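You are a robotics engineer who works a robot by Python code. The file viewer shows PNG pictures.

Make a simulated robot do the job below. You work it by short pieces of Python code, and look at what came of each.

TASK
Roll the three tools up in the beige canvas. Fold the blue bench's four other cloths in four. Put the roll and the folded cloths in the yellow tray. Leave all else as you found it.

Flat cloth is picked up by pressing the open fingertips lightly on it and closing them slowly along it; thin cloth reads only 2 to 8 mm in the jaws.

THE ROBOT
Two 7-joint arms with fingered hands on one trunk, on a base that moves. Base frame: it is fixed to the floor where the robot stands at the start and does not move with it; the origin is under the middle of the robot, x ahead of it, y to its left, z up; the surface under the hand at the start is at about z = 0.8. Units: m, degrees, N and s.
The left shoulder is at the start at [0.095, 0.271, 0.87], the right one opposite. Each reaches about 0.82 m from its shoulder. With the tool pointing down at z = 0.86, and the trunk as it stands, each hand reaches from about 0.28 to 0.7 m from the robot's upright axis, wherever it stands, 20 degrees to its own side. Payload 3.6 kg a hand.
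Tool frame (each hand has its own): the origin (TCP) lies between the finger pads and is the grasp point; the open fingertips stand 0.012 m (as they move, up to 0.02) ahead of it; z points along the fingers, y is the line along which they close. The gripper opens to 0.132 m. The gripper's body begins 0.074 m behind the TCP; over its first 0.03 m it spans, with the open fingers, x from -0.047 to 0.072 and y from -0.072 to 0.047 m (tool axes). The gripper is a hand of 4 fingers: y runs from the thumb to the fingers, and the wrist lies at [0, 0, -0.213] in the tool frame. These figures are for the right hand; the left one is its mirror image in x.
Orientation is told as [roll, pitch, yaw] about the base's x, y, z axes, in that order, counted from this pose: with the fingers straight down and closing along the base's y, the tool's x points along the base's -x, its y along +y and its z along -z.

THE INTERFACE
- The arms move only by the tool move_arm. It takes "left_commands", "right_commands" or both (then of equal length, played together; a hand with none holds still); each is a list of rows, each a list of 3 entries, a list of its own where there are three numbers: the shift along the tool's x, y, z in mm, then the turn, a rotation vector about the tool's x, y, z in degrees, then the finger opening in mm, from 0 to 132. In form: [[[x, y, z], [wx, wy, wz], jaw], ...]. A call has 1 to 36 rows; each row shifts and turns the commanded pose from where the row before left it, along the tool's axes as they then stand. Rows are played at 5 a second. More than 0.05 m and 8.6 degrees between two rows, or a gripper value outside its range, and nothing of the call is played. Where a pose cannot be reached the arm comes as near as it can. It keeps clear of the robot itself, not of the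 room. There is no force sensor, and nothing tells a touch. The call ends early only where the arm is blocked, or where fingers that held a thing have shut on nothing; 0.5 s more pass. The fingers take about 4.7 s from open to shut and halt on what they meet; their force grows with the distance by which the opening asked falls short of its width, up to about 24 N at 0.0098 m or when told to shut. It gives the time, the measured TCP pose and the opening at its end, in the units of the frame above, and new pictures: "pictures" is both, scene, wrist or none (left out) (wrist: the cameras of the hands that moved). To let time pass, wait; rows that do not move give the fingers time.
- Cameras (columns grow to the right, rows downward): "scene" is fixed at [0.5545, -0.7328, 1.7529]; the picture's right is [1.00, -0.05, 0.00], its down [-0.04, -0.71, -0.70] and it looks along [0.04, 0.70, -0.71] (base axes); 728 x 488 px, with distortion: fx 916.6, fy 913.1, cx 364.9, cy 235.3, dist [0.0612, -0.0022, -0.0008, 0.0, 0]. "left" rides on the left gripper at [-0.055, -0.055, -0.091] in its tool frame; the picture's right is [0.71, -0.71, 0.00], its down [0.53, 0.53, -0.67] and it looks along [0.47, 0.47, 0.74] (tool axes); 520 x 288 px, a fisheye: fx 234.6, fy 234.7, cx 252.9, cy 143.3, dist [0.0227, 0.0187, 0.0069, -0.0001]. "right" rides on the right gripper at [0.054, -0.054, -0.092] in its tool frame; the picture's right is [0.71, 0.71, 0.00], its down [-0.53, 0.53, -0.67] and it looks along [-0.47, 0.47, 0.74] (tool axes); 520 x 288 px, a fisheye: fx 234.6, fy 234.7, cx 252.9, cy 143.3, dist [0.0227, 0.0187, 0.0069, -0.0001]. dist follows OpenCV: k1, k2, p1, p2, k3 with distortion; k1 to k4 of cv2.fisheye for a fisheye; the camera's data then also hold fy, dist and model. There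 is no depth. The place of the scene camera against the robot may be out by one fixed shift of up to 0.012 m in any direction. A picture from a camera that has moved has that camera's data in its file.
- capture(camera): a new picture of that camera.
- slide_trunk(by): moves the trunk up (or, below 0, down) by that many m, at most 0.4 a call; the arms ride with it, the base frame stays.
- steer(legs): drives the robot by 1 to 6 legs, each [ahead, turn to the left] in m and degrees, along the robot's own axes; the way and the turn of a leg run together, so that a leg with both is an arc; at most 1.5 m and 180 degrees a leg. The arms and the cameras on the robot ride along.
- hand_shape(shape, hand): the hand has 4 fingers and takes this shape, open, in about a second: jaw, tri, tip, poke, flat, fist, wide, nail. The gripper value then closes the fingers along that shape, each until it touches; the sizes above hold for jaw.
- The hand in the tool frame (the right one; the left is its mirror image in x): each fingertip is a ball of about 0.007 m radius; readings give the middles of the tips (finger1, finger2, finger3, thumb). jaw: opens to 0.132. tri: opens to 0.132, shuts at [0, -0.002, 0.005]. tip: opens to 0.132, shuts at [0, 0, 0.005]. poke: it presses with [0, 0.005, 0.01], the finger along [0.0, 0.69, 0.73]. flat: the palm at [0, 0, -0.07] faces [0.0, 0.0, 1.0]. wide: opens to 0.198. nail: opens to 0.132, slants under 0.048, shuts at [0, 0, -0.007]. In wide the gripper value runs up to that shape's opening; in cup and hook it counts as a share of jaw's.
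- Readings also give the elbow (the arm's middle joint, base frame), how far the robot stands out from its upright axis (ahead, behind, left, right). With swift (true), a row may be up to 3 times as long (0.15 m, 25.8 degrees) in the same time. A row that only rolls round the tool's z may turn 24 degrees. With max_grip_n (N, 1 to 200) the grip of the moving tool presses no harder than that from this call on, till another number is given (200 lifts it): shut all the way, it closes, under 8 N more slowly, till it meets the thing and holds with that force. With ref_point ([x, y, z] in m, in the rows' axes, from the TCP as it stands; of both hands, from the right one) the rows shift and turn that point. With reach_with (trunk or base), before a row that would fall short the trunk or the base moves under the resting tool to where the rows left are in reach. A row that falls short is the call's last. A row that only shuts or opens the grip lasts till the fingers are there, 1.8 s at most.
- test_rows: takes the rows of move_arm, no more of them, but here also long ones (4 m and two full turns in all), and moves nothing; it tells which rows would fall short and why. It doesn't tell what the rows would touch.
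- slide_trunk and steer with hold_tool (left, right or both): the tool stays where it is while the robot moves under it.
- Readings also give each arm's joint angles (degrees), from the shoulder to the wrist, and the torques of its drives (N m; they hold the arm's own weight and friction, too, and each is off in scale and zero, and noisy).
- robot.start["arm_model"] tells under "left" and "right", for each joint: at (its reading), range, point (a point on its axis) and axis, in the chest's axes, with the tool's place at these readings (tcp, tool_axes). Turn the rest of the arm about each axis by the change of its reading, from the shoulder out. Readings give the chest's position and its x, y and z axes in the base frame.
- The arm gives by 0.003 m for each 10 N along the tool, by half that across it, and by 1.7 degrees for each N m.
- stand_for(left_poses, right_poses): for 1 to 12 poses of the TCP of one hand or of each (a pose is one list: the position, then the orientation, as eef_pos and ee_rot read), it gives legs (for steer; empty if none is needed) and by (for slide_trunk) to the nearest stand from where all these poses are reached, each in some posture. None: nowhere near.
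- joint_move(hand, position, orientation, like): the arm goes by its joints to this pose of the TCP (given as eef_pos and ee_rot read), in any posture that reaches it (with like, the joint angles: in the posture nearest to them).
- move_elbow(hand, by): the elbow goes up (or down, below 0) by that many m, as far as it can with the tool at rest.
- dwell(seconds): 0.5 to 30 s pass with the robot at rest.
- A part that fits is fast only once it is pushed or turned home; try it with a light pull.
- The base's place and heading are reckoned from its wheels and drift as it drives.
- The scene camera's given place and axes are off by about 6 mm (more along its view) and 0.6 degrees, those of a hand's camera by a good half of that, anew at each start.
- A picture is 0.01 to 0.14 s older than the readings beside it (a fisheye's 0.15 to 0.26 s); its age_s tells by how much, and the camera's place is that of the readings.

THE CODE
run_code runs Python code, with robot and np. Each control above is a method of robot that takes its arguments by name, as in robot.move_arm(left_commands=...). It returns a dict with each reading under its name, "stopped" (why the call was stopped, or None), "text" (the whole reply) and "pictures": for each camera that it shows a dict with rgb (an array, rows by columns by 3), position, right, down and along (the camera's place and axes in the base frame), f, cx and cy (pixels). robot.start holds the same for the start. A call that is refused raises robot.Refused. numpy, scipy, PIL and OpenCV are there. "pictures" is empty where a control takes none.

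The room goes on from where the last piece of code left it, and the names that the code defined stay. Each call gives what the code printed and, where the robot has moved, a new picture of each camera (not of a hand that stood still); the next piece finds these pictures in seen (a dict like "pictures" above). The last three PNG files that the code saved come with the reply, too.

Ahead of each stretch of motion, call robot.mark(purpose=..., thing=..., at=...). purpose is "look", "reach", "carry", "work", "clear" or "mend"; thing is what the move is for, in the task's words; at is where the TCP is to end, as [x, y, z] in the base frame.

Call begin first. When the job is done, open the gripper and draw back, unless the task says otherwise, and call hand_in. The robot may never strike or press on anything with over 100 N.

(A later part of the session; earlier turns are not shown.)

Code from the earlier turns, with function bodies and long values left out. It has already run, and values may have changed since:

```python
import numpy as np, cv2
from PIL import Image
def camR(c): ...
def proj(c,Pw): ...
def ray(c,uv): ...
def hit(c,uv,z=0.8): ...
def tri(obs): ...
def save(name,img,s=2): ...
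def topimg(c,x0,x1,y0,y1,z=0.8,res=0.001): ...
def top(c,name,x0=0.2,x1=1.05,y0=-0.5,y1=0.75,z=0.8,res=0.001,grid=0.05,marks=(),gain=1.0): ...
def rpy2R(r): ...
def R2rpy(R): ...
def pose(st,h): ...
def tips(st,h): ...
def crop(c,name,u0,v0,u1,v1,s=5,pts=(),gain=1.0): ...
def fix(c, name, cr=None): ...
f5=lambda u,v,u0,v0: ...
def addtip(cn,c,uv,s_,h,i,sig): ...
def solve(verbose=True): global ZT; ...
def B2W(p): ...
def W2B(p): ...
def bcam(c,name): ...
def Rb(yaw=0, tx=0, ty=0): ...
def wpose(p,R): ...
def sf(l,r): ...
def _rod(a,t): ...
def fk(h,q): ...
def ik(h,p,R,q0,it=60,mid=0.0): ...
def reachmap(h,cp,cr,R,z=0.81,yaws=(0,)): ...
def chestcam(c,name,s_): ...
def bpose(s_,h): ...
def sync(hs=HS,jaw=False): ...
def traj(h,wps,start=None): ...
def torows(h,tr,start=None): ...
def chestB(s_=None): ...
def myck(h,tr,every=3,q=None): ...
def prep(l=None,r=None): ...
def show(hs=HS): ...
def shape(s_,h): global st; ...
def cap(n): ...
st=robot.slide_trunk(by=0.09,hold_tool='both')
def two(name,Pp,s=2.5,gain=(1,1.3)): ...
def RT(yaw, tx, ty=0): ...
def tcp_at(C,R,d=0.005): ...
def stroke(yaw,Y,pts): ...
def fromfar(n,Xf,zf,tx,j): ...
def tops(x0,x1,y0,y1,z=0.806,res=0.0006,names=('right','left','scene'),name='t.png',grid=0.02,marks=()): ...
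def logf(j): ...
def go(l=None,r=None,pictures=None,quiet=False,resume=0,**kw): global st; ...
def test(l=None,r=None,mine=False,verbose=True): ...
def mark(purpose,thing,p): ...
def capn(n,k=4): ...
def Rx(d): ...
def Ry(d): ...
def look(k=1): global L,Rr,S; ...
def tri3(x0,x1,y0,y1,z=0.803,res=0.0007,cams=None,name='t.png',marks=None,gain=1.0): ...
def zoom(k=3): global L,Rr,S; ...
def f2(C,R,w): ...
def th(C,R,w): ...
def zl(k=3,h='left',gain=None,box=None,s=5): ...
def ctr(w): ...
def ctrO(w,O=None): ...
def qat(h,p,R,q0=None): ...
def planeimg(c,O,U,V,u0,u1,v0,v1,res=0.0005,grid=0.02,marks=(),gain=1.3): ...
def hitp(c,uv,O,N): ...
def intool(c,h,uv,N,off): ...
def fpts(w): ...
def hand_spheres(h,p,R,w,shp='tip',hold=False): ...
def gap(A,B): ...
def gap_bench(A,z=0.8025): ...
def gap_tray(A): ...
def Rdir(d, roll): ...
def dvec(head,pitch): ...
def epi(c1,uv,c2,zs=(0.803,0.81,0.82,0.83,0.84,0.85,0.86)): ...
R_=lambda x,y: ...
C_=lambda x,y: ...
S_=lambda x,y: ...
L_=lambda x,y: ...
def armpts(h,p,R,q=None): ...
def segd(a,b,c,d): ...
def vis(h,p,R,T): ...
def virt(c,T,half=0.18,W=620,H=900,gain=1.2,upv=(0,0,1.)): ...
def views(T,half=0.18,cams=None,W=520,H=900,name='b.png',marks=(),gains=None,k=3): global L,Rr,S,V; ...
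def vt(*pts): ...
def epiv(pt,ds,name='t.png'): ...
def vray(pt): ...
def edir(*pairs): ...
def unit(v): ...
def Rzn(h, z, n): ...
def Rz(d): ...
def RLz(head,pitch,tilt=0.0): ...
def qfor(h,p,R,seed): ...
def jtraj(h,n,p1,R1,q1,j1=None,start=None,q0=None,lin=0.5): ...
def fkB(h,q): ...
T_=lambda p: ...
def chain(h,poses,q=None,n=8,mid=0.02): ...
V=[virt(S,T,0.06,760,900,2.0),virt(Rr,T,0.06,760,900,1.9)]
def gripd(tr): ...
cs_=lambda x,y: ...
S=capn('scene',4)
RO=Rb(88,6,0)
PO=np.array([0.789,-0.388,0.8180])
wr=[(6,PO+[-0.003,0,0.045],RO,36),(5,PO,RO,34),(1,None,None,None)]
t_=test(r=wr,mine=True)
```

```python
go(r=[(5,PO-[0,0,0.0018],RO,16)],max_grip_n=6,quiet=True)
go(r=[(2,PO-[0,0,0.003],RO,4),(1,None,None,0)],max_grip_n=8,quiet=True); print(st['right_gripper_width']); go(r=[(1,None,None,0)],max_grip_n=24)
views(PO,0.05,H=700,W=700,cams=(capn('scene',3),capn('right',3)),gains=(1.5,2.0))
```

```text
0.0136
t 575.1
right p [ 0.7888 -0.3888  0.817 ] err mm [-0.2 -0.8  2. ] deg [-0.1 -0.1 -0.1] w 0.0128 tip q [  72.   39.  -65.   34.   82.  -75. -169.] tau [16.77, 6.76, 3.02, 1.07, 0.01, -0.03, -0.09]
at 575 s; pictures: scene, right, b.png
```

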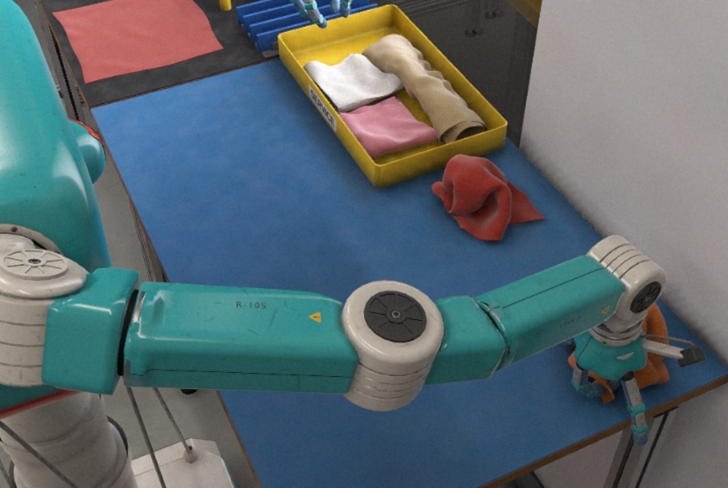

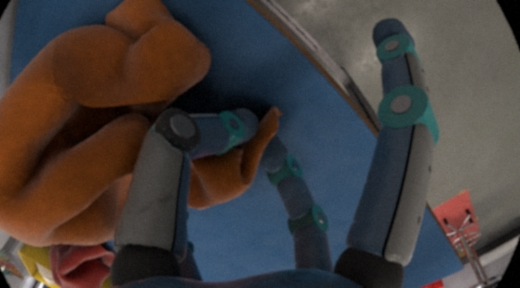

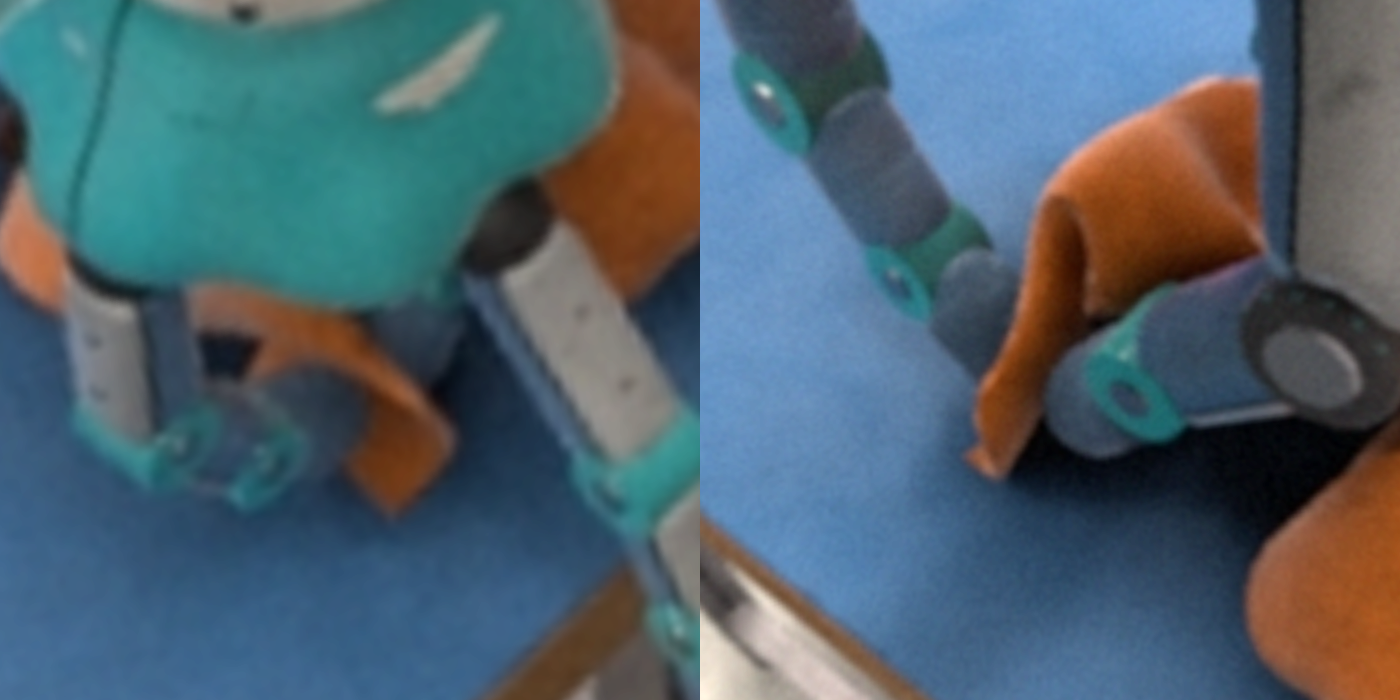

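```python
PH=np.array([0.655,-0.13,1.18]); RH=Rb(80,12,0)
wr=[(5,(0.782,-0.385,0.885),Rb(87,7,0),None),(9,(0.725,-0.31,1.085),Rb(84,10,0),None),(11,PH,RH,None)]
wl=[(12,(0.71,0.235,0.985),Rb(46,5,-40),48),(13,(0.675,0.115,0.99),Rb(45,0,-66),48)]
t_=test(l=wl,r=wr,mine=True); assert 'every row is in reach' in t_
tr,n=prep(wl,wr)
print(min(gap(hand_spheres('left',*a,'jaw'),hand_spheres('right',b[0],b[1],10,'tip',True)) for a,b in zip(tr['left'],tr['right'])),min(gap_tray(hand_spheres('left',*a,'jaw')) for a in tr['left']))
mark('carry','orange cloth',PH)
go(l=wl,r=wr); views((0.655,-0.13,1.02),0.2,k=1)
```

```text
left rows 25 max step 14.5 mm 2.2 deg
l 0 [0.739 0.364 0.938] [  93.   65. -104.   65.  -49.   61.  -36.] elbow [0.42 0.47 1.21] 
l 3 [0.732 0.335 0.951] [ 90.  66. -95.  67. -51.  64. -33.] elbow [0.42 0.47 1.2 ] 
l 6 [0.724 0.297 0.968] [ 87.  66. -88.  70. -49.  65. -31.] elbow [0.42 0.48 1.19] 
l 9 [0.715 0.258 0.981] [ 85.  65. -83.  73. -47.  65. -29.] elbow [0.42 0.48 1.18] 
l 12 [0.707 0.225 0.986] [ 82.  64. -79.  76. -44.  63. -28.] elbow [0.42 0.47 1.17] 
l 15 [0.698 0.192 0.987] [ 78.  63. -75.  78. -41.  60. -28.] elbow [0.43 0.47 1.16] 
l 18 [0.688 0.159 0.989] [ 75.  61. -72.  80. -38.  57. -29.] elbow [0.43 0.47 1.14] 
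l 21 [0.68  0.132 0.989] [ 71.  59. -68.  82. -35.  54. -30.] elbow [0.43 0.47 1.12] 
l 24 [0.675 0.115 0.99 ] [ 68.  57. -65.  82. -32.  53. -32.] elbow [0.43 0.46 1.1 ] 
right rows 25 max step 28.6 mm 0.5 deg
r 0 [ 0.788 -0.388  0.824] [  72.   40.  -66.   36.   82.  -75. -169.] elbow [ 0.48 -0.4   1.08] 
r 3 [ 0.784 -0.386  0.868] [  75.   46.  -67.   45.   84.  -78. -163.] elbow [ 0.47 -0.43  1.11] 
r 6 [ 0.774 -0.378  0.926] [  79.   52.  -69.   55.   87.  -82. -157.] elbow [ 0.46 -0.45  1.14] 
r 9 [ 0.754 -0.354  1.003] [  86.   57.  -70.   66.   91.  -88. -148.] elbow [ 0.45 -0.46  1.18] 
r 12 [ 0.732 -0.321  1.07 ] [  95.   59.  -73.   72.   96.  -92. -140.] elbow [ 0.45 -0.46  1.22] 
r 15 [ 0.711 -0.282  1.109] [ 102.   59.  -76.   77.  100.  -93. -133.] elbow [ 0.44 -0.45  1.25] 
r 18 [ 0.688 -0.224  1.141] [ 109.   55.  -78.   80.  104.  -94. -123.] elbow [ 0.45 -0.42  1.28] 
r 21 [ 0.668 -0.167  1.165] [ 115.   50.  -80.   80.  107.  -94. -116.] elbow [ 0.45 -0.39  1.31] 
r 24 [ 0.655 -0.13   1.18 ] [ 119.   46.  -81.   78.  110.  -95. -111.] elbow [ 0.45 -0.36  1.32] 
every row is in reach
left fingertips at the last pose, as now bent (base frame): [[0.6, 0.37, 0.972], [0.564, 0.355, 0.971], [0.569, 0.34, 1.008], [0.607, 0.355, 1.008]]
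right fingertips at the last pose, as now bent (base frame): [[0.673, 0.051, 1.174], [0.651, 0.124, 1.178], [0.641, 0.2, 1.179], [0.664, 0.126, 1.18]]
0.2183328863219768 0.06215436374232287
t 580.7
left p [0.675  0.1142 0.992 ] err mm [ 0.  -0.8  2. ] deg [-0.  -0.4  0.1] w 0.0473 jaw q [ 80.  60. -85.  83. -14.  49. -45.] tau [15.34, 4.94, 5.67, -1.37, 0.37, 0.02, 0.05]
right p [ 0.6549 -0.1303  1.1811] err mm [-0.1 -0.3  1.1] deg [-0.2  0.2  0.2] w 0.0123 tip q [ 111.   44.  -67.   78.  101. -103. -109.] tau [14.4, 5.24, 5.29, -0.61, -0.23, 0.16, -0.09]
at 583 s; pictures: scene, right, left, b.png
```

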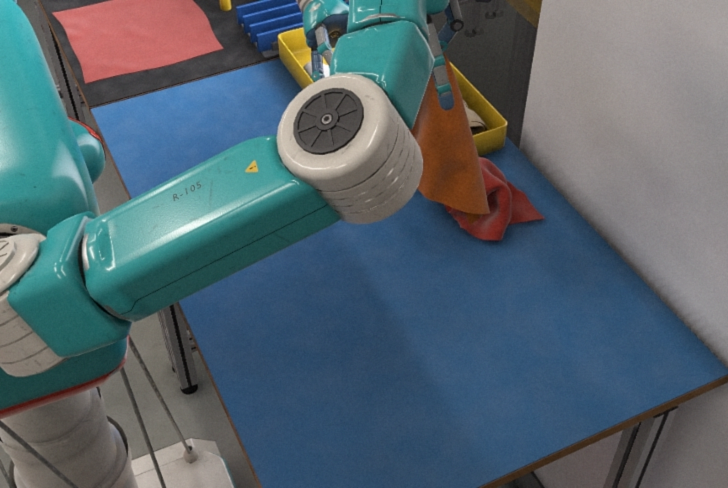

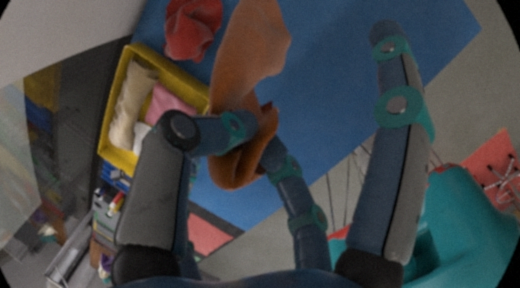

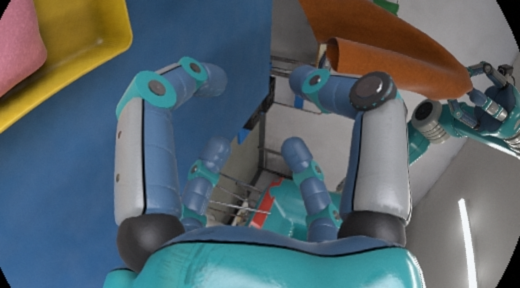

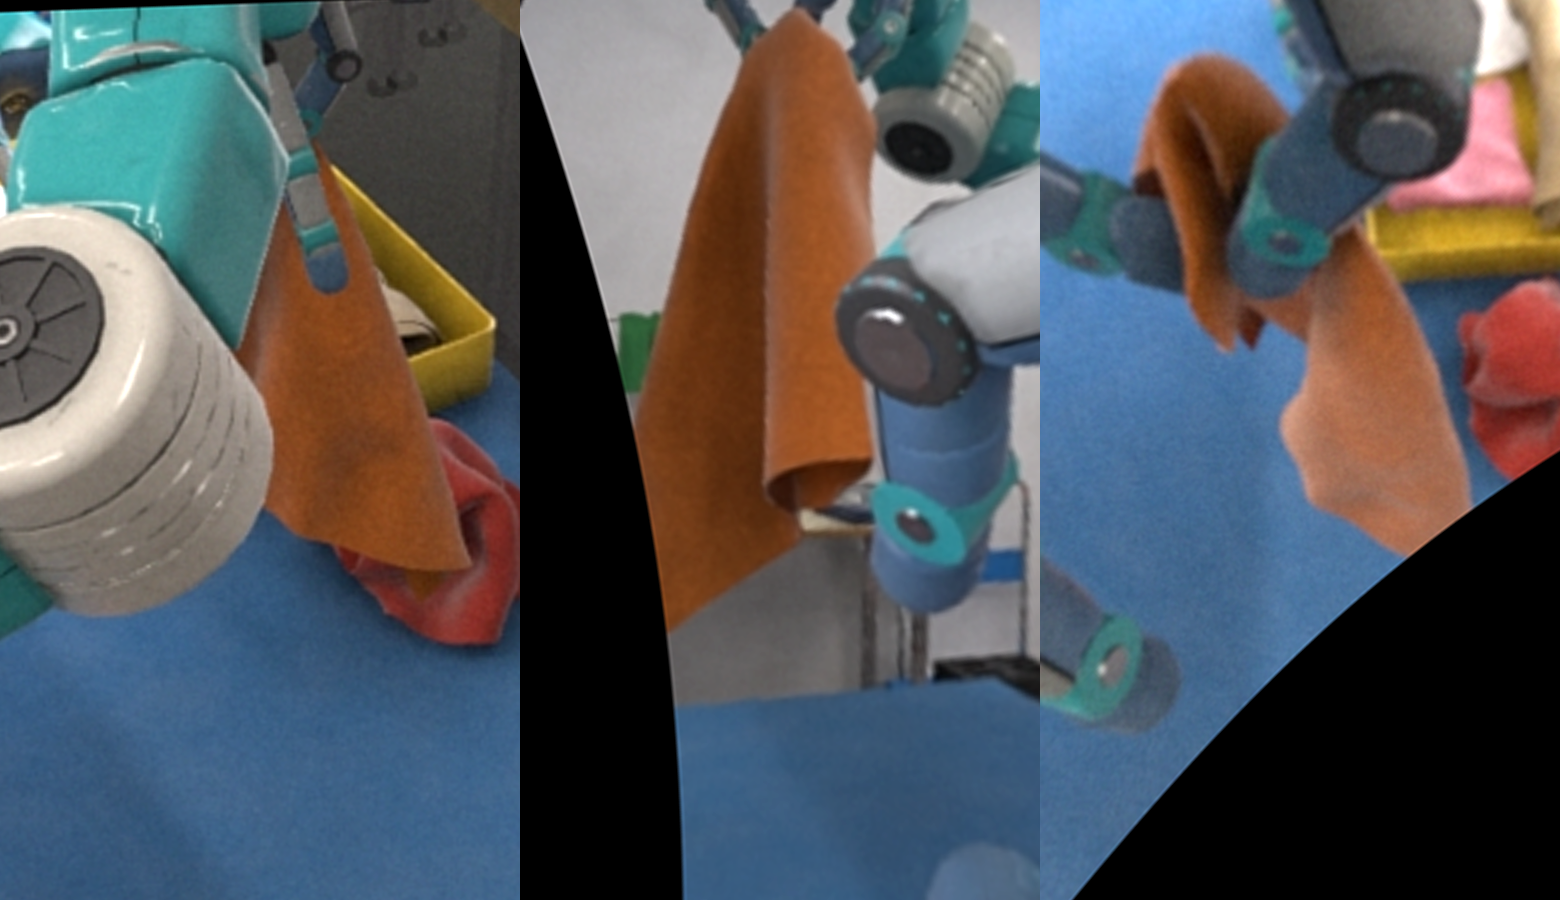

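```python
views((0.655,-0.13,1.02),0.2,k=2)
```

```text
at 584 s; pictures: b.png
```

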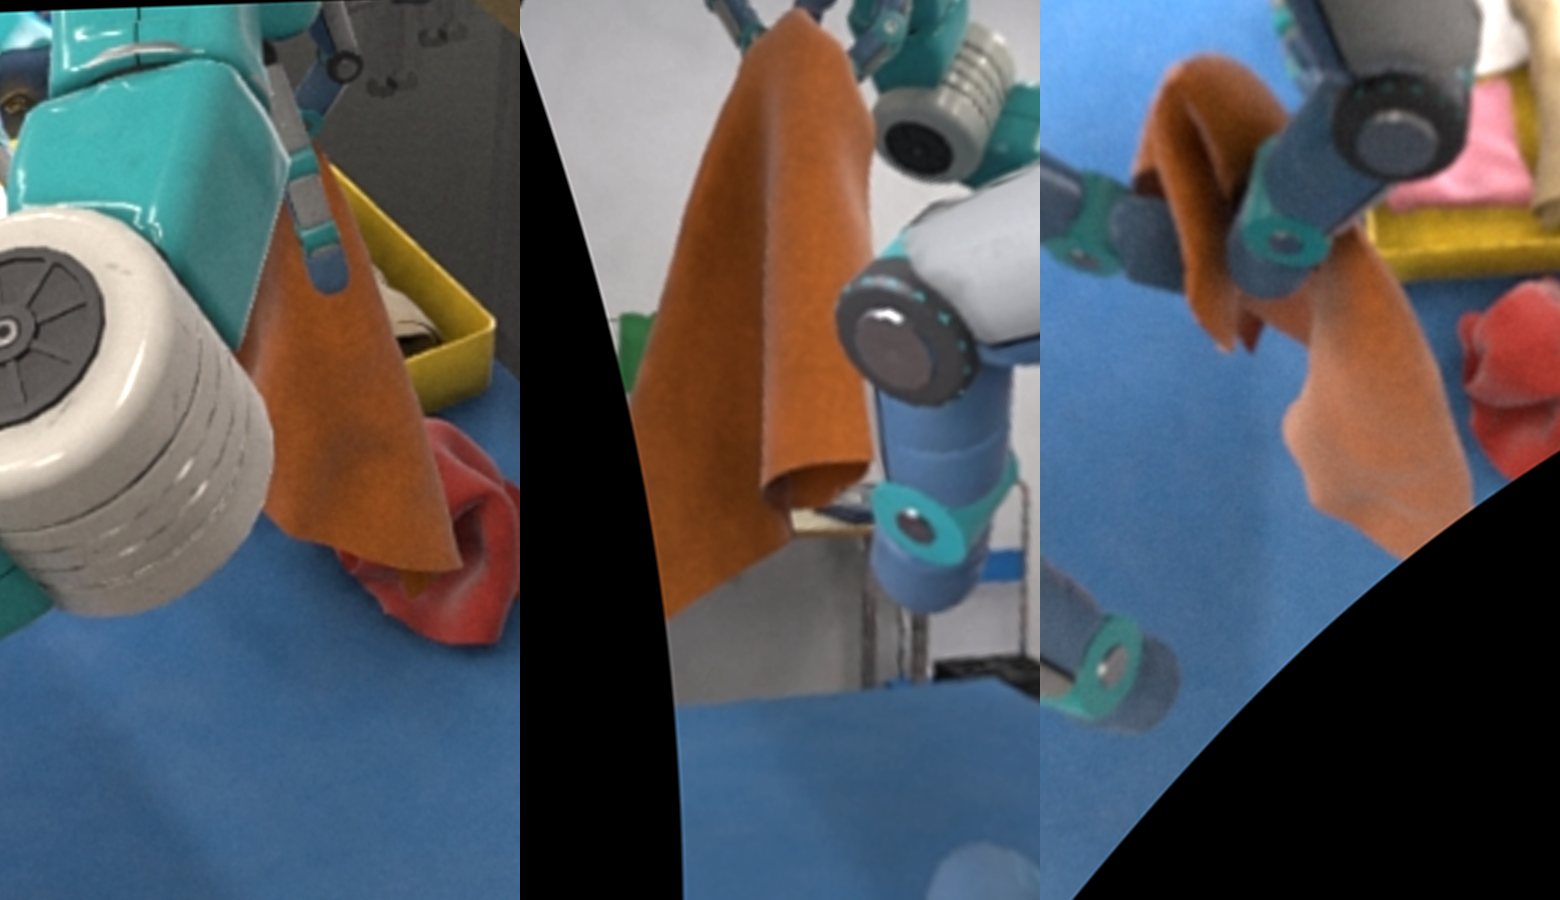

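```python
print('a',vt((790,535),(1315,505)),vt((790,535),(1285,430)),vt((790,535),(295,537)),vt((295,537),(1315,505)))
print('low',vt((413,597),(600,650)))
epiv((790,535),np.arange(0.28,0.42,0.02))
print([np.round(vray((868,465))[0]+d*vray((868,465))[1],3) for d in (0.24,0.27,0.30,0.33)])
```

```text
a (array([ 0.6523, -0.1468,  0.9791]), array([0.0066, 0.0066])) (array([ 0.6496, -0.1126,  0.9852]), array([0.0058, 0.0058])) (array([ 0.6528, -0.15  ,  0.9813]), array([0.0082, 0.0082])) (array([ 0.6601, -0.1501,  0.9818]), array([0.0015, 0.0015]))
low (array([ 0.7266, -0.1603,  0.9255]), array([0.006, 0.006]))
0 [ 0.67  -0.065  0.991]
1 [ 0.664 -0.084  0.988]
2 [ 0.658 -0.103  0.986]
3 [ 0.653 -0.122  0.983]
4 [ 0.647 -0.141  0.98 ]
5 [ 0.642 -0.16   0.978]
6 [ 0.636 -0.179  0.975]
[array([ 0.658, -0.021,  1.018]), array([ 0.646, -0.048,  1.017]), array([ 0.635, -0.076,  1.015]), array([ 0.624, -0.104,  1.014])]
at 584 s; pictures: t.png
```

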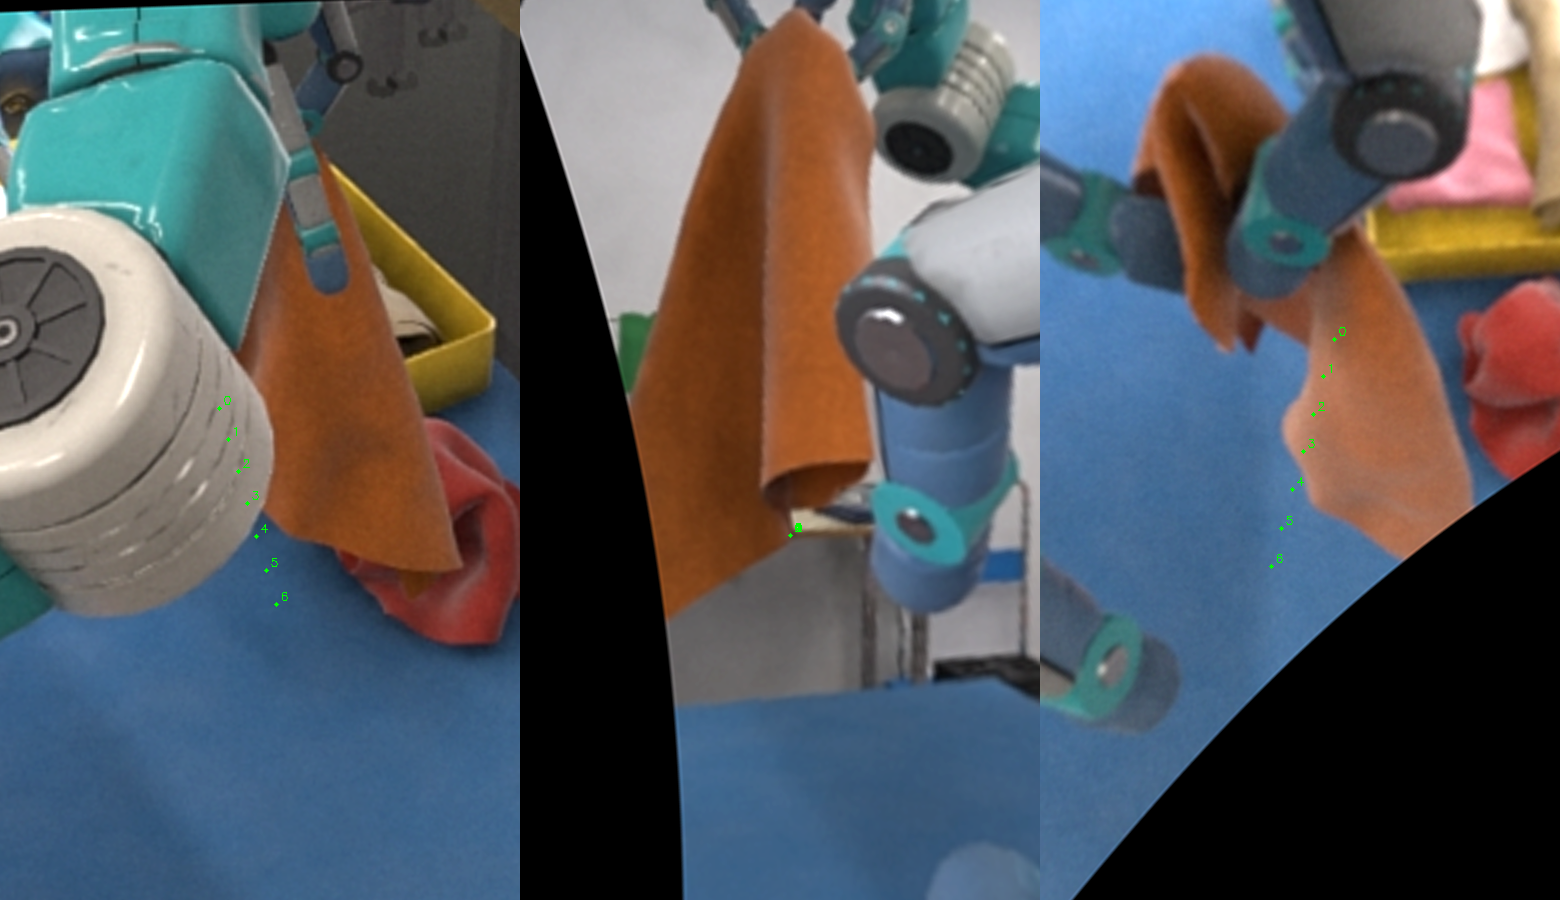

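```python
RH2=Rz(-85)@RH; PH2=np.array([0.645,-0.12,1.19])
wr=[(16,PH2,RH2,None)]; wl=[(16,(0.655,0.065,1.0),Rb(45,3,-74),46)]
t_=test(l=wl,r=wr,mine=True); assert 'every row is in reach' in t_
mark('reach','orange cloth',(0.655,0.065,1.0))
go(l=wl,r=wr); views((0.645,-0.12,1.03),0.19,k=1)
```

```text
left rows 16 max step 4.4 mm 0.6 deg
l 0 [0.674 0.113 0.99 ] [ 79.  59. -84.  83. -14.  49. -45.] elbow [0.44 0.46 1.15] 
l 3 [0.671 0.105 0.992] [ 77.  59. -81.  84. -16.  47. -44.] elbow [0.44 0.46 1.14] 
l 6 [0.666 0.093 0.994] [ 75.  58. -78.  86. -17.  45. -43.] elbow [0.44 0.46 1.13] 
l 9 [0.662 0.082 0.997] [ 73.  58. -76.  88. -18.  43. -43.] elbow [0.44 0.46 1.12] 
l 12 [0.658 0.071 0.999] [ 72.  57. -74.  90. -19.  41. -43.] elbow [0.44 0.46 1.11] 
l 15 [0.655 0.065 1.   ] [ 70.  56. -72.  91. -19.  39. -43.] elbow [0.44 0.46 1.11] 
right rows 16 max step 1.4 mm 6.0 deg
r 0 [ 0.655 -0.13   1.18 ] [ 113.   44.  -71.   78.  103. -101. -105.] elbow [ 0.46 -0.36  1.3 ] 
r 3 [ 0.653 -0.128  1.182] [119.  43. -81.  76. 108. -99. -92.] elbow [ 0.45 -0.34  1.32] 
r 6 [ 0.651 -0.126  1.184] [123.  41. -87.  73. 112. -99. -76.] elbow [ 0.45 -0.33  1.33] 
r 9 [ 0.648 -0.123  1.187] [ 126.   38.  -91.   68.  115. -101.  -61.] elbow [ 0.44 -0.31  1.34] 
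r 12 [ 0.646 -0.121  1.189] [ 127.   35.  -93.   63.  118. -104.  -47.] elbow [ 0.44 -0.29  1.34] 
r 15 [ 0.645 -0.12   1.19 ] [ 127.   33.  -94.   59.  120. -106.  -36.] elbow [ 0.45 -0.28  1.34] 
every row is in reach
left fingertips at the last pose, as now bent (base frame): [[0.603, 0.315, 0.981], [0.564, 0.298, 0.979], [0.568, 0.286, 1.019], [0.607, 0.304, 1.022]]
right fingertips at the last pose, as now bent (base frame): [[0.571, 0.107, 1.184], [0.642, 0.135, 1.188], [0.716, 0.152, 1.189], [0.646, 0.122, 1.189]]
t 587.2
left p [0.6555 0.0647 1.002 ] err mm [ 0.5 -0.3  2. ] deg [-0.2 -0.3 -0.3] w 0.0464 jaw q [ 75.  58. -79.  91. -11.  38. -49.] tau [14.46, 4.39, 6.4, -0.49, 0.43, -0.03, 0.0]
right p [ 0.6456 -0.12    1.191 ] err mm [0.6 0.  1. ] deg [ 0. -0. -0.] w 0.0123 tip q [ 126.   33.  -92.   59.  118. -108.  -35.] tau [14.49, 5.05, 3.63, -1.83, -0.11, -0.21, -0.07]
at 588 s; pictures: scene, right, left, b.png
```

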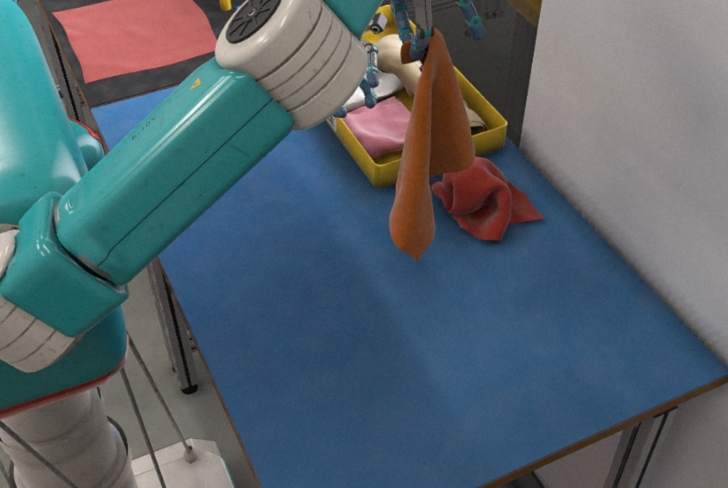

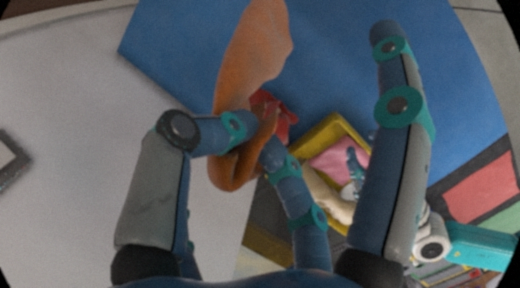

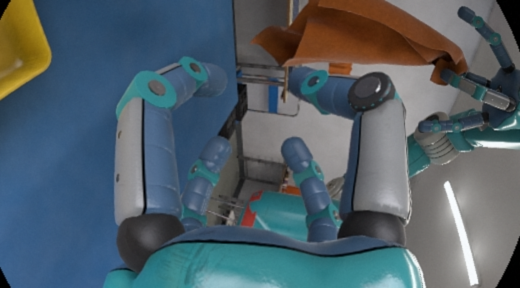

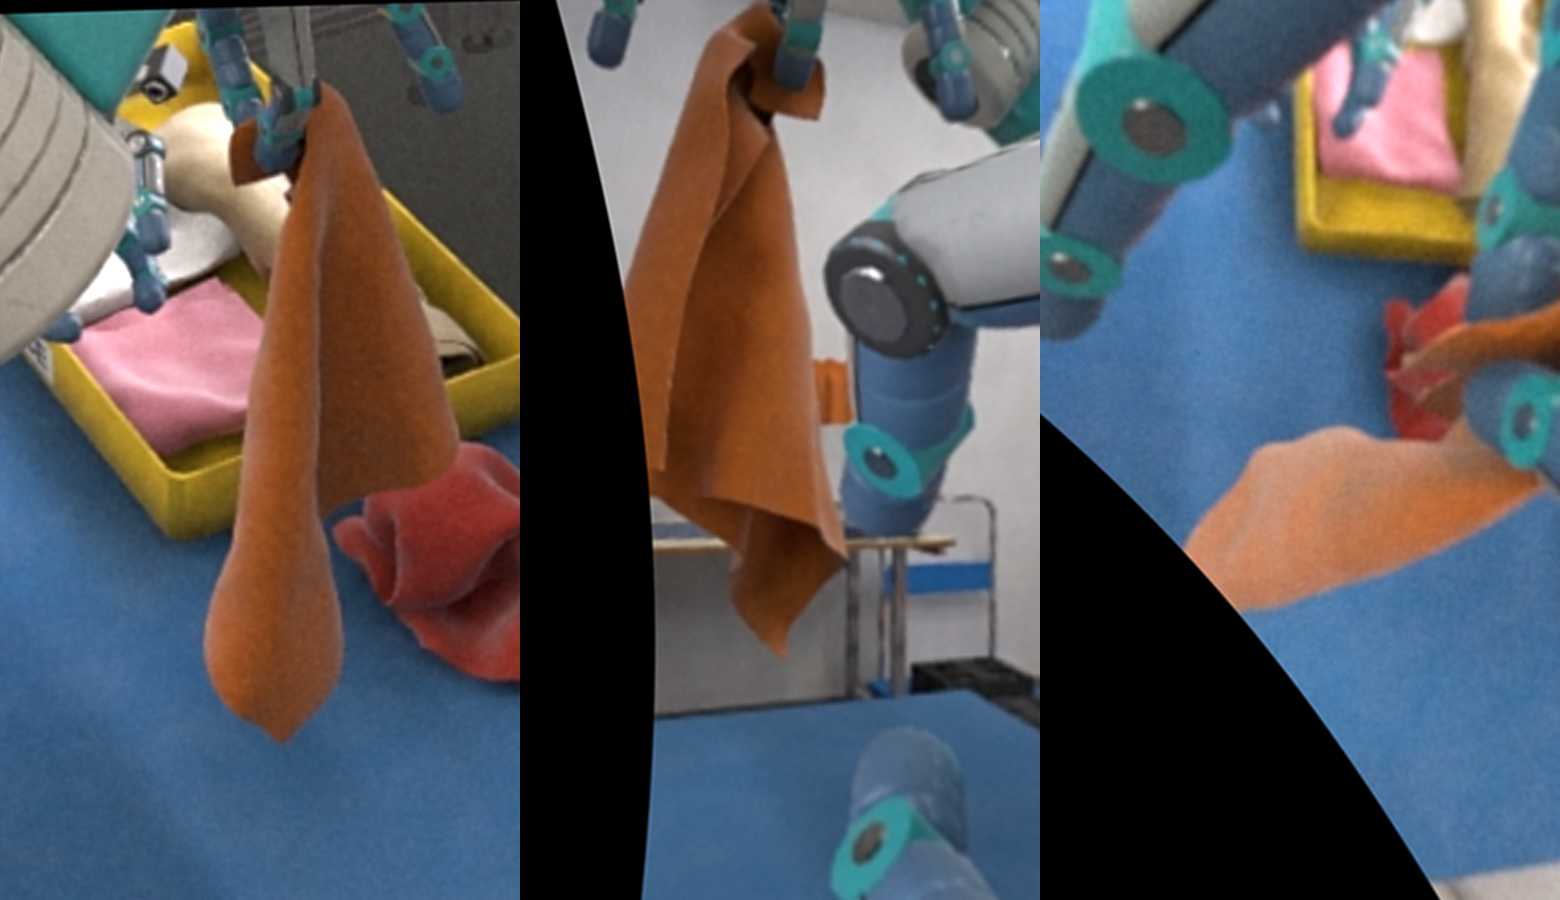

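```python
views((0.645,-0.12,1.03),0.19,k=2)
```

```text
at 588 s; pictures: b.png
```

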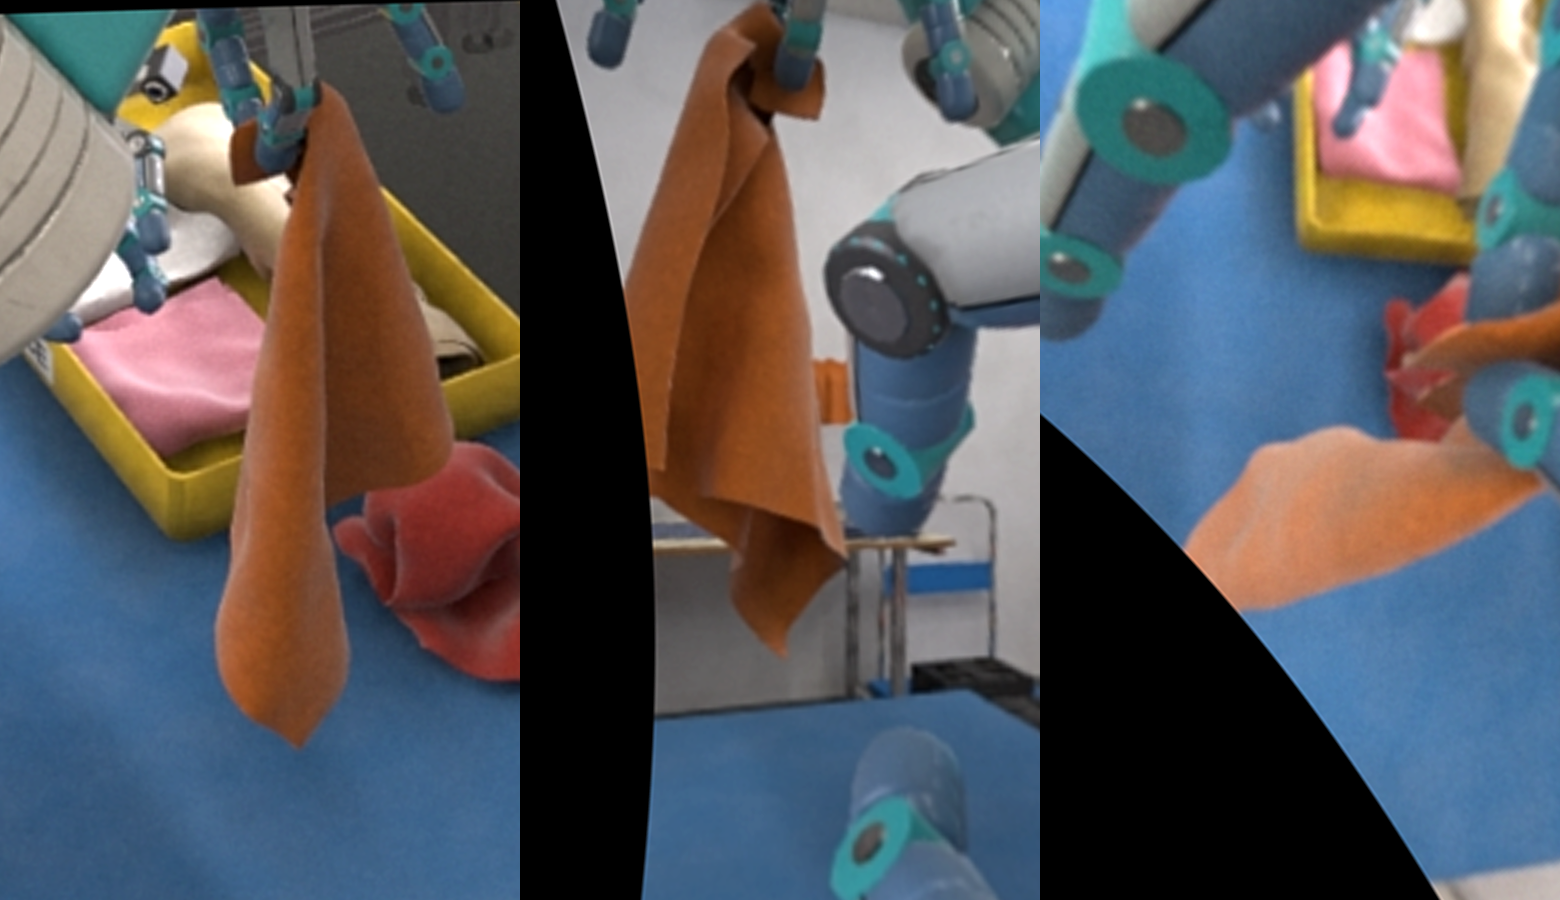

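```python
def fakeV(P,T,half,W=520,H=900):
    a=np.array(T,float)-P; D=np.linalg.norm(a); a/=D; r=unit(np.cross(a,[0,0,1.])); d=np.cross(a,r); f=H/2*D/half
    return dict(position=P,right=r,down=d,along=a,f=f,fy=f,cx=W/2,cy=H/2,dist=[0,0,0,0,0],model='pinhole')
def moved(c,Rm,p0,p1):
    c=dict(c); c['position']=np.array(p1)+Rm@(np.array(c['position'])-p0)
    for k in ('right','down','along'): c[k]=Rm@np.array(c[k])
    return c
P_=np.array([0.675,0.1142,0.992])+Rb(45,0,-66)@np.array([-0.055,-0.055,-0.091])
Lo=moved(fakeV(P_,(0.655,-0.13,1.02),0.2),Rz(-85),PH,PH2)
for nm,a,b in (('c2',(270,535),(180,495)),('c1',(280,508),(145,470)),('c1b',(348,465),(145,470)),('c1c',(250,505),(145,470)),('c2b',(280,508),(180,495))):
    p,e=tri([(Lo,a),(V[1],b)]); print(nm,np.round(p,3),np.round(e,4))
epiv((665,470),np.arange(0.20,0.34,0.02))
```

```text
c2 [ 0.679 -0.123  1.004] [0.0073 0.0073]
c1 [ 0.694 -0.122  1.015] [0.0064 0.0064]
c1b [ 0.696 -0.096  1.024] [0.0015 0.0015]
c1c [ 0.692 -0.134  1.016] [0.0056 0.0056]
c2b [ 0.679 -0.119  1.01 ] [0.002 0.002]
0 [ 0.702 -0.041  1.024]
1 [ 0.7   -0.061  1.023]
2 [ 0.698 -0.081  1.023]
3 [ 0.695 -0.1    1.022]
4 [ 0.693 -0.12   1.022]
5 [ 0.691 -0.14   1.021]
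6 [ 0.689 -0.16   1.021]
7 [ 0.686 -0.18   1.02 ]
at 588 s; pictures: t.png
```

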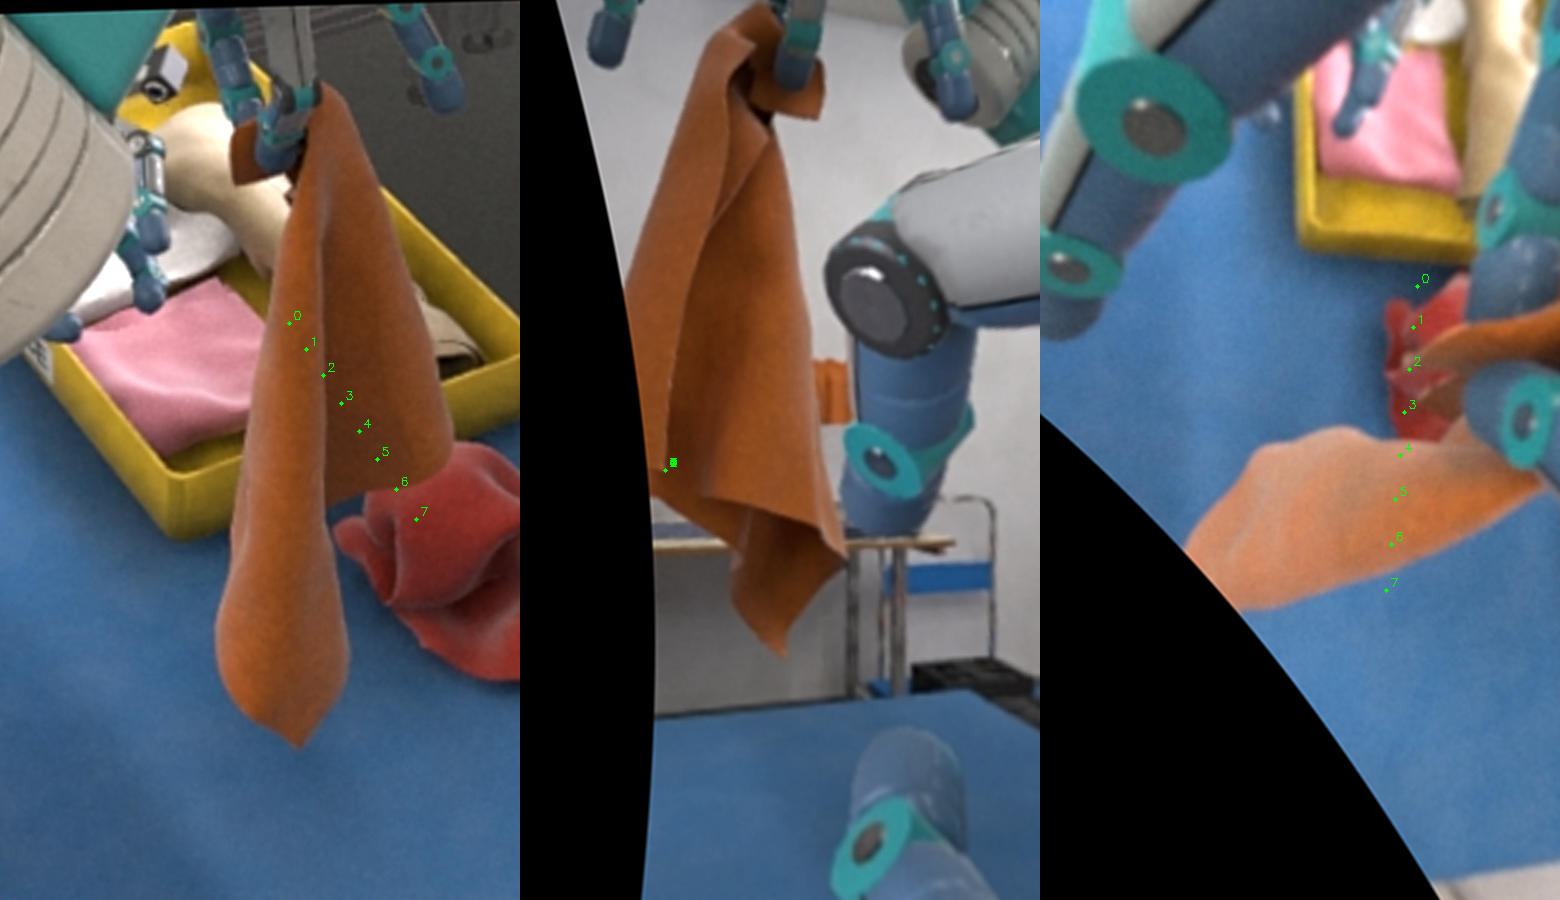

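```python
def edir2(*obs):
    N=[unit(np.cross(ray(c,a),ray(c,b))) for c,a,b in obs]; u,s,vh=np.linalg.svd(np.array(N)); d=vh[-1]
    c,a,b=obs[0]
    return np.round(d*np.sign(d@(ray(c,b)-ray(c,a))),3)
E2=edir2((Lo,(348,465),(346,400)),(V[1],(145,470),(147,395))); E1=edir2((Lo,(348,465),(300,460)),(V[1],(145,470),(128,468))); print(E2,E1)
print(np.round(tri([(Lo,(346,400)),(V[1],(147,400))])[0],3),np.round(tri([(Lo,(350,240)),(V[1],(178,240))])[0],3))
for uv in ((320,461),(300,460),(270,467),(250,482),(244,495)):
    r_=ray(Lo,uv); P0=Lo['position']; print(uv,[np.round(P0+r_*d,3) for d in (0.27,0.29,0.31)])
print([np.round(hit(V[0],uv,z),3) for uv,z in (((452,445),1.02),((440,473),1.015),((390,487),1.01),((330,505),1.0))])
```

```text
[-0.028 -0.026  0.999] [ 0.719 -0.69   0.084]
[ 0.695 -0.097  1.049] [ 0.685 -0.093  1.111]
(320, 461) [array([ 0.72 , -0.114,  1.028]), array([ 0.701, -0.109,  1.027]), array([ 0.682, -0.103,  1.026])]
(300, 460) [array([ 0.719, -0.121,  1.028]), array([ 0.699, -0.116,  1.028]), array([ 0.68 , -0.111,  1.027])]
(270, 467) [array([ 0.716, -0.131,  1.026]), array([ 0.697, -0.127,  1.025]), array([ 0.677, -0.123,  1.024])]
(250, 482) [array([ 0.715, -0.138,  1.021]), array([ 0.695, -0.134,  1.019]), array([ 0.676, -0.13 ,  1.018])]
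(244, 495) [array([ 0.715, -0.14 ,  1.016]), array([ 0.695, -0.137,  1.014]), array([ 0.676, -0.133,  1.013])]
[array([ 0.725, -0.146,  1.02 ]), array([ 0.714, -0.154,  1.015]), array([ 0.693, -0.147,  1.01 ]), array([ 0.671, -0.135,  1.   ])]
at 588 s; pictures: none, as the robot has not moved
```

```python
C1=np.array([0.696,-0.096,1.024]); E1=unit([0.70,-0.71,0.05]); E2=unit([-0.03,-0.03,1.0])
G=C1+0.017*E1+0.017*E2; zG=dvec(-54,-30); RG=Rzn('left',zG,[0,0,1.]); nout=unit([0.81,0.59,0])
PG=G-0.003*zG+0.003*nout-[0,0,0.0016]; print(PG)
for seed in ([60,40,-70,100,-110,-40,-30],[40,40,-50,100,-90,-40,-50]):
    q1,e=qfor('left',PG-0.055*zG,RG,seed); print(np.round(q1),e, np.round(armpts('left',PG-0.055*zG,RG,q1)[2][3],3))
b=jtraj('left',20,PG-0.055*zG,RG,qfor('left',PG-0.055*zG,RG,[60,40,-70,100,-110,-40,-30])[0],j1=36,lin=0.6)
myck('left',b,every=2); print(test(l=b))
print([float(round(gap_tray(hand_spheres('left',*x,'jaw')),3)) for x in b],[float(round(gap_bench(hand_spheres('left',*x,'jaw')),3)) for x in b])
```

```text
[ 0.7083 -0.1047  1.0387]
[  52.   23.  -66.   84. -109.  -38.  -64.] 1.0079099008624273e-05 [0.44  0.334 0.962]
[  51.   23.  -65.   84. -110.  -37.  -64.] 7.962755578273017e-05 [0.438 0.334 0.959]
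l 0 [0.657 0.061 0.996] [ 75.  57. -79.  92. -13.  36. -49.] elbow [0.44 0.46 1.13] 
l 2 [0.664 0.051 0.988] [ 76.  57. -80.  94. -18.  28. -50.] elbow [0.44 0.45 1.13] 
l 4 [0.673 0.038 0.979] [ 77.  56. -82.  97. -24.  19. -52.] elbow [0.45 0.45 1.13] 
l 6 [0.682 0.023 0.974] [ 78.  54. -85. 100. -31.   7. -55.] elbow [0.45 0.44 1.13] 
l 8 [0.69  0.007 0.973] [ 77.  51. -87. 102. -37.  -6. -61.] elbow [0.46 0.43 1.12] 
l 10 [ 0.695 -0.011  0.976] [ 74.  47. -85. 102. -44. -17. -68.] elbow [0.46 0.42 1.1 ] 
l 12 [ 0.696 -0.027  0.983] [ 68.  42. -81. 100. -55. -24. -73.] elbow [0.46 0.4  1.06] 
l 14 [ 0.694 -0.042  0.992] [ 62.  36. -77.  96. -71. -30. -74.] elbow [0.46 0.38 1.02] 
l 16 [ 0.689 -0.054  1.001] [ 60.  31. -76.  91. -85. -36. -70.] elbow [0.45 0.36 1.  ] 
l 18 [ 0.683 -0.063  1.009] [ 59.  28. -77.  86. -94. -44. -68.] elbow [0.45 0.34 0.99] 
l 19 [ 0.68  -0.066  1.011] [ 59.  26. -78.  84. -97. -47. -67.] elbow [0.46 0.34 0.99] 
left rows 20 max step 9.3 mm 6.8 deg
every row is in reach
left fingertips at the last pose, as now bent (base frame): [[0.661, 0.215, 1.034], [0.679, 0.203, 0.997], [0.658, 0.167, 0.997], [0.639, 0.179, 1.034]]
every row is in reach
left fingertips at the last pose, as now bent (base frame): [[0.661, 0.215, 1.034], [0.679, 0.203, 0.997], [0.658, 0.167, 0.997], [0.639, 0.179, 1.034]]
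[0.106, 0.106, 0.105, 0.099, 0.091, 0.083, 0.076, 0.071, 0.067, 0.067, 0.07, 0.075, 0.081, 0.086, 0.087, 0.087, 0.081, 0.075, 0.071, 0.067] [0.156, 0.151, 0.145, 0.14, 0.134, 0.129, 0.125, 0.122, 0.119, 0.118, 0.119, 0.12, 0.121, 0.107, 0.093, 0.079, 0.067, 0.057, 0.048, 0.041]
at 588 s; pictures: scene
```

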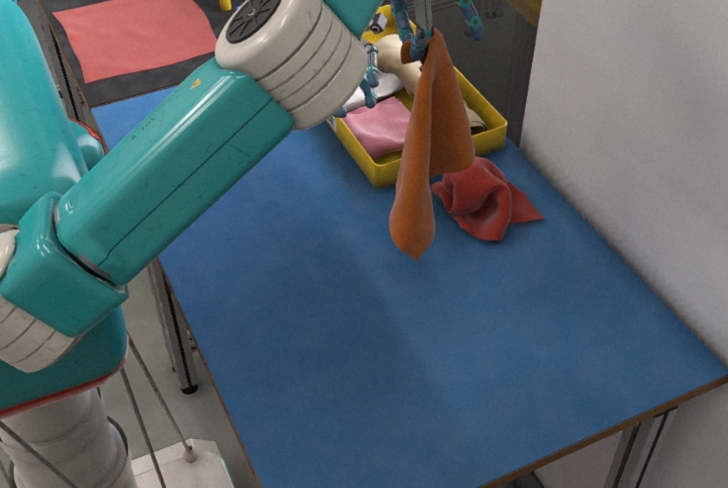

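```python
import inspect
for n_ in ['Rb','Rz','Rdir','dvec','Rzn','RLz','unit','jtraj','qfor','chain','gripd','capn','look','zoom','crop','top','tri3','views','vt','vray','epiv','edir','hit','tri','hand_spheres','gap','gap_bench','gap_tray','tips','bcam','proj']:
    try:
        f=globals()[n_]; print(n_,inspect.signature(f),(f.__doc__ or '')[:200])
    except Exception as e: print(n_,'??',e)
show()
print(len(b),b[-1][0],b[-1][2]); print(PG,G,C1,E1,E2,zG)
```

```text
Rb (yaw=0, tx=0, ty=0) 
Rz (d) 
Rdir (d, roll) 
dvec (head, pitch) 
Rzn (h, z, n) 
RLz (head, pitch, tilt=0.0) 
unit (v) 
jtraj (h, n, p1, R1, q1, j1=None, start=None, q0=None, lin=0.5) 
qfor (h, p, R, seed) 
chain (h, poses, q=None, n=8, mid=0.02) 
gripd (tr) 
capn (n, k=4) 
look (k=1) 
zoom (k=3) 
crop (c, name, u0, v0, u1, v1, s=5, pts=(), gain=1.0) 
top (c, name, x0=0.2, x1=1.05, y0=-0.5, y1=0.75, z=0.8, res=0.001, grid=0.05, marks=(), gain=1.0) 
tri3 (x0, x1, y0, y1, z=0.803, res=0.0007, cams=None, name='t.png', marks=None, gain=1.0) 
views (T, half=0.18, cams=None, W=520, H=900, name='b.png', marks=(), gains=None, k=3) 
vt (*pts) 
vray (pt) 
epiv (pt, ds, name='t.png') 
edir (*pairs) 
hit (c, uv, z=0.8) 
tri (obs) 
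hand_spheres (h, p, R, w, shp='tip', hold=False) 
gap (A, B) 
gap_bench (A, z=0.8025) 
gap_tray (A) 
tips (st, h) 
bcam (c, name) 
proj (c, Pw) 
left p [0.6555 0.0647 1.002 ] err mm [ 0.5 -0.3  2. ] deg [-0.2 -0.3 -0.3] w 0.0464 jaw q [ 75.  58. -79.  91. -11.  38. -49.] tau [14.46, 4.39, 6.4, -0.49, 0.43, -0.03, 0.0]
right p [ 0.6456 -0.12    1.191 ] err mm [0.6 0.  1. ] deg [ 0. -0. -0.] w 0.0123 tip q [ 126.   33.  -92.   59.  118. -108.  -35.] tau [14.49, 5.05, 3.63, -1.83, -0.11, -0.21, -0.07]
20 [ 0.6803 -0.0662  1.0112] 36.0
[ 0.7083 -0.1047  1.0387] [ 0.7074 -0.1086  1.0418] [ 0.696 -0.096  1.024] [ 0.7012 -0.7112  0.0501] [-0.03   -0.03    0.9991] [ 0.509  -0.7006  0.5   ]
at 588 s; pictures: none, as the robot has not moved
```

```python
views((0.67,-0.11,1.03),half=0.2,marks=[C1,PG])
Image.fromarray(S['rgb']).resize((1456,976),Image.BICUBIC).save('a.png')
```

```text
at 588 s; pictures: b.png, a.png
```

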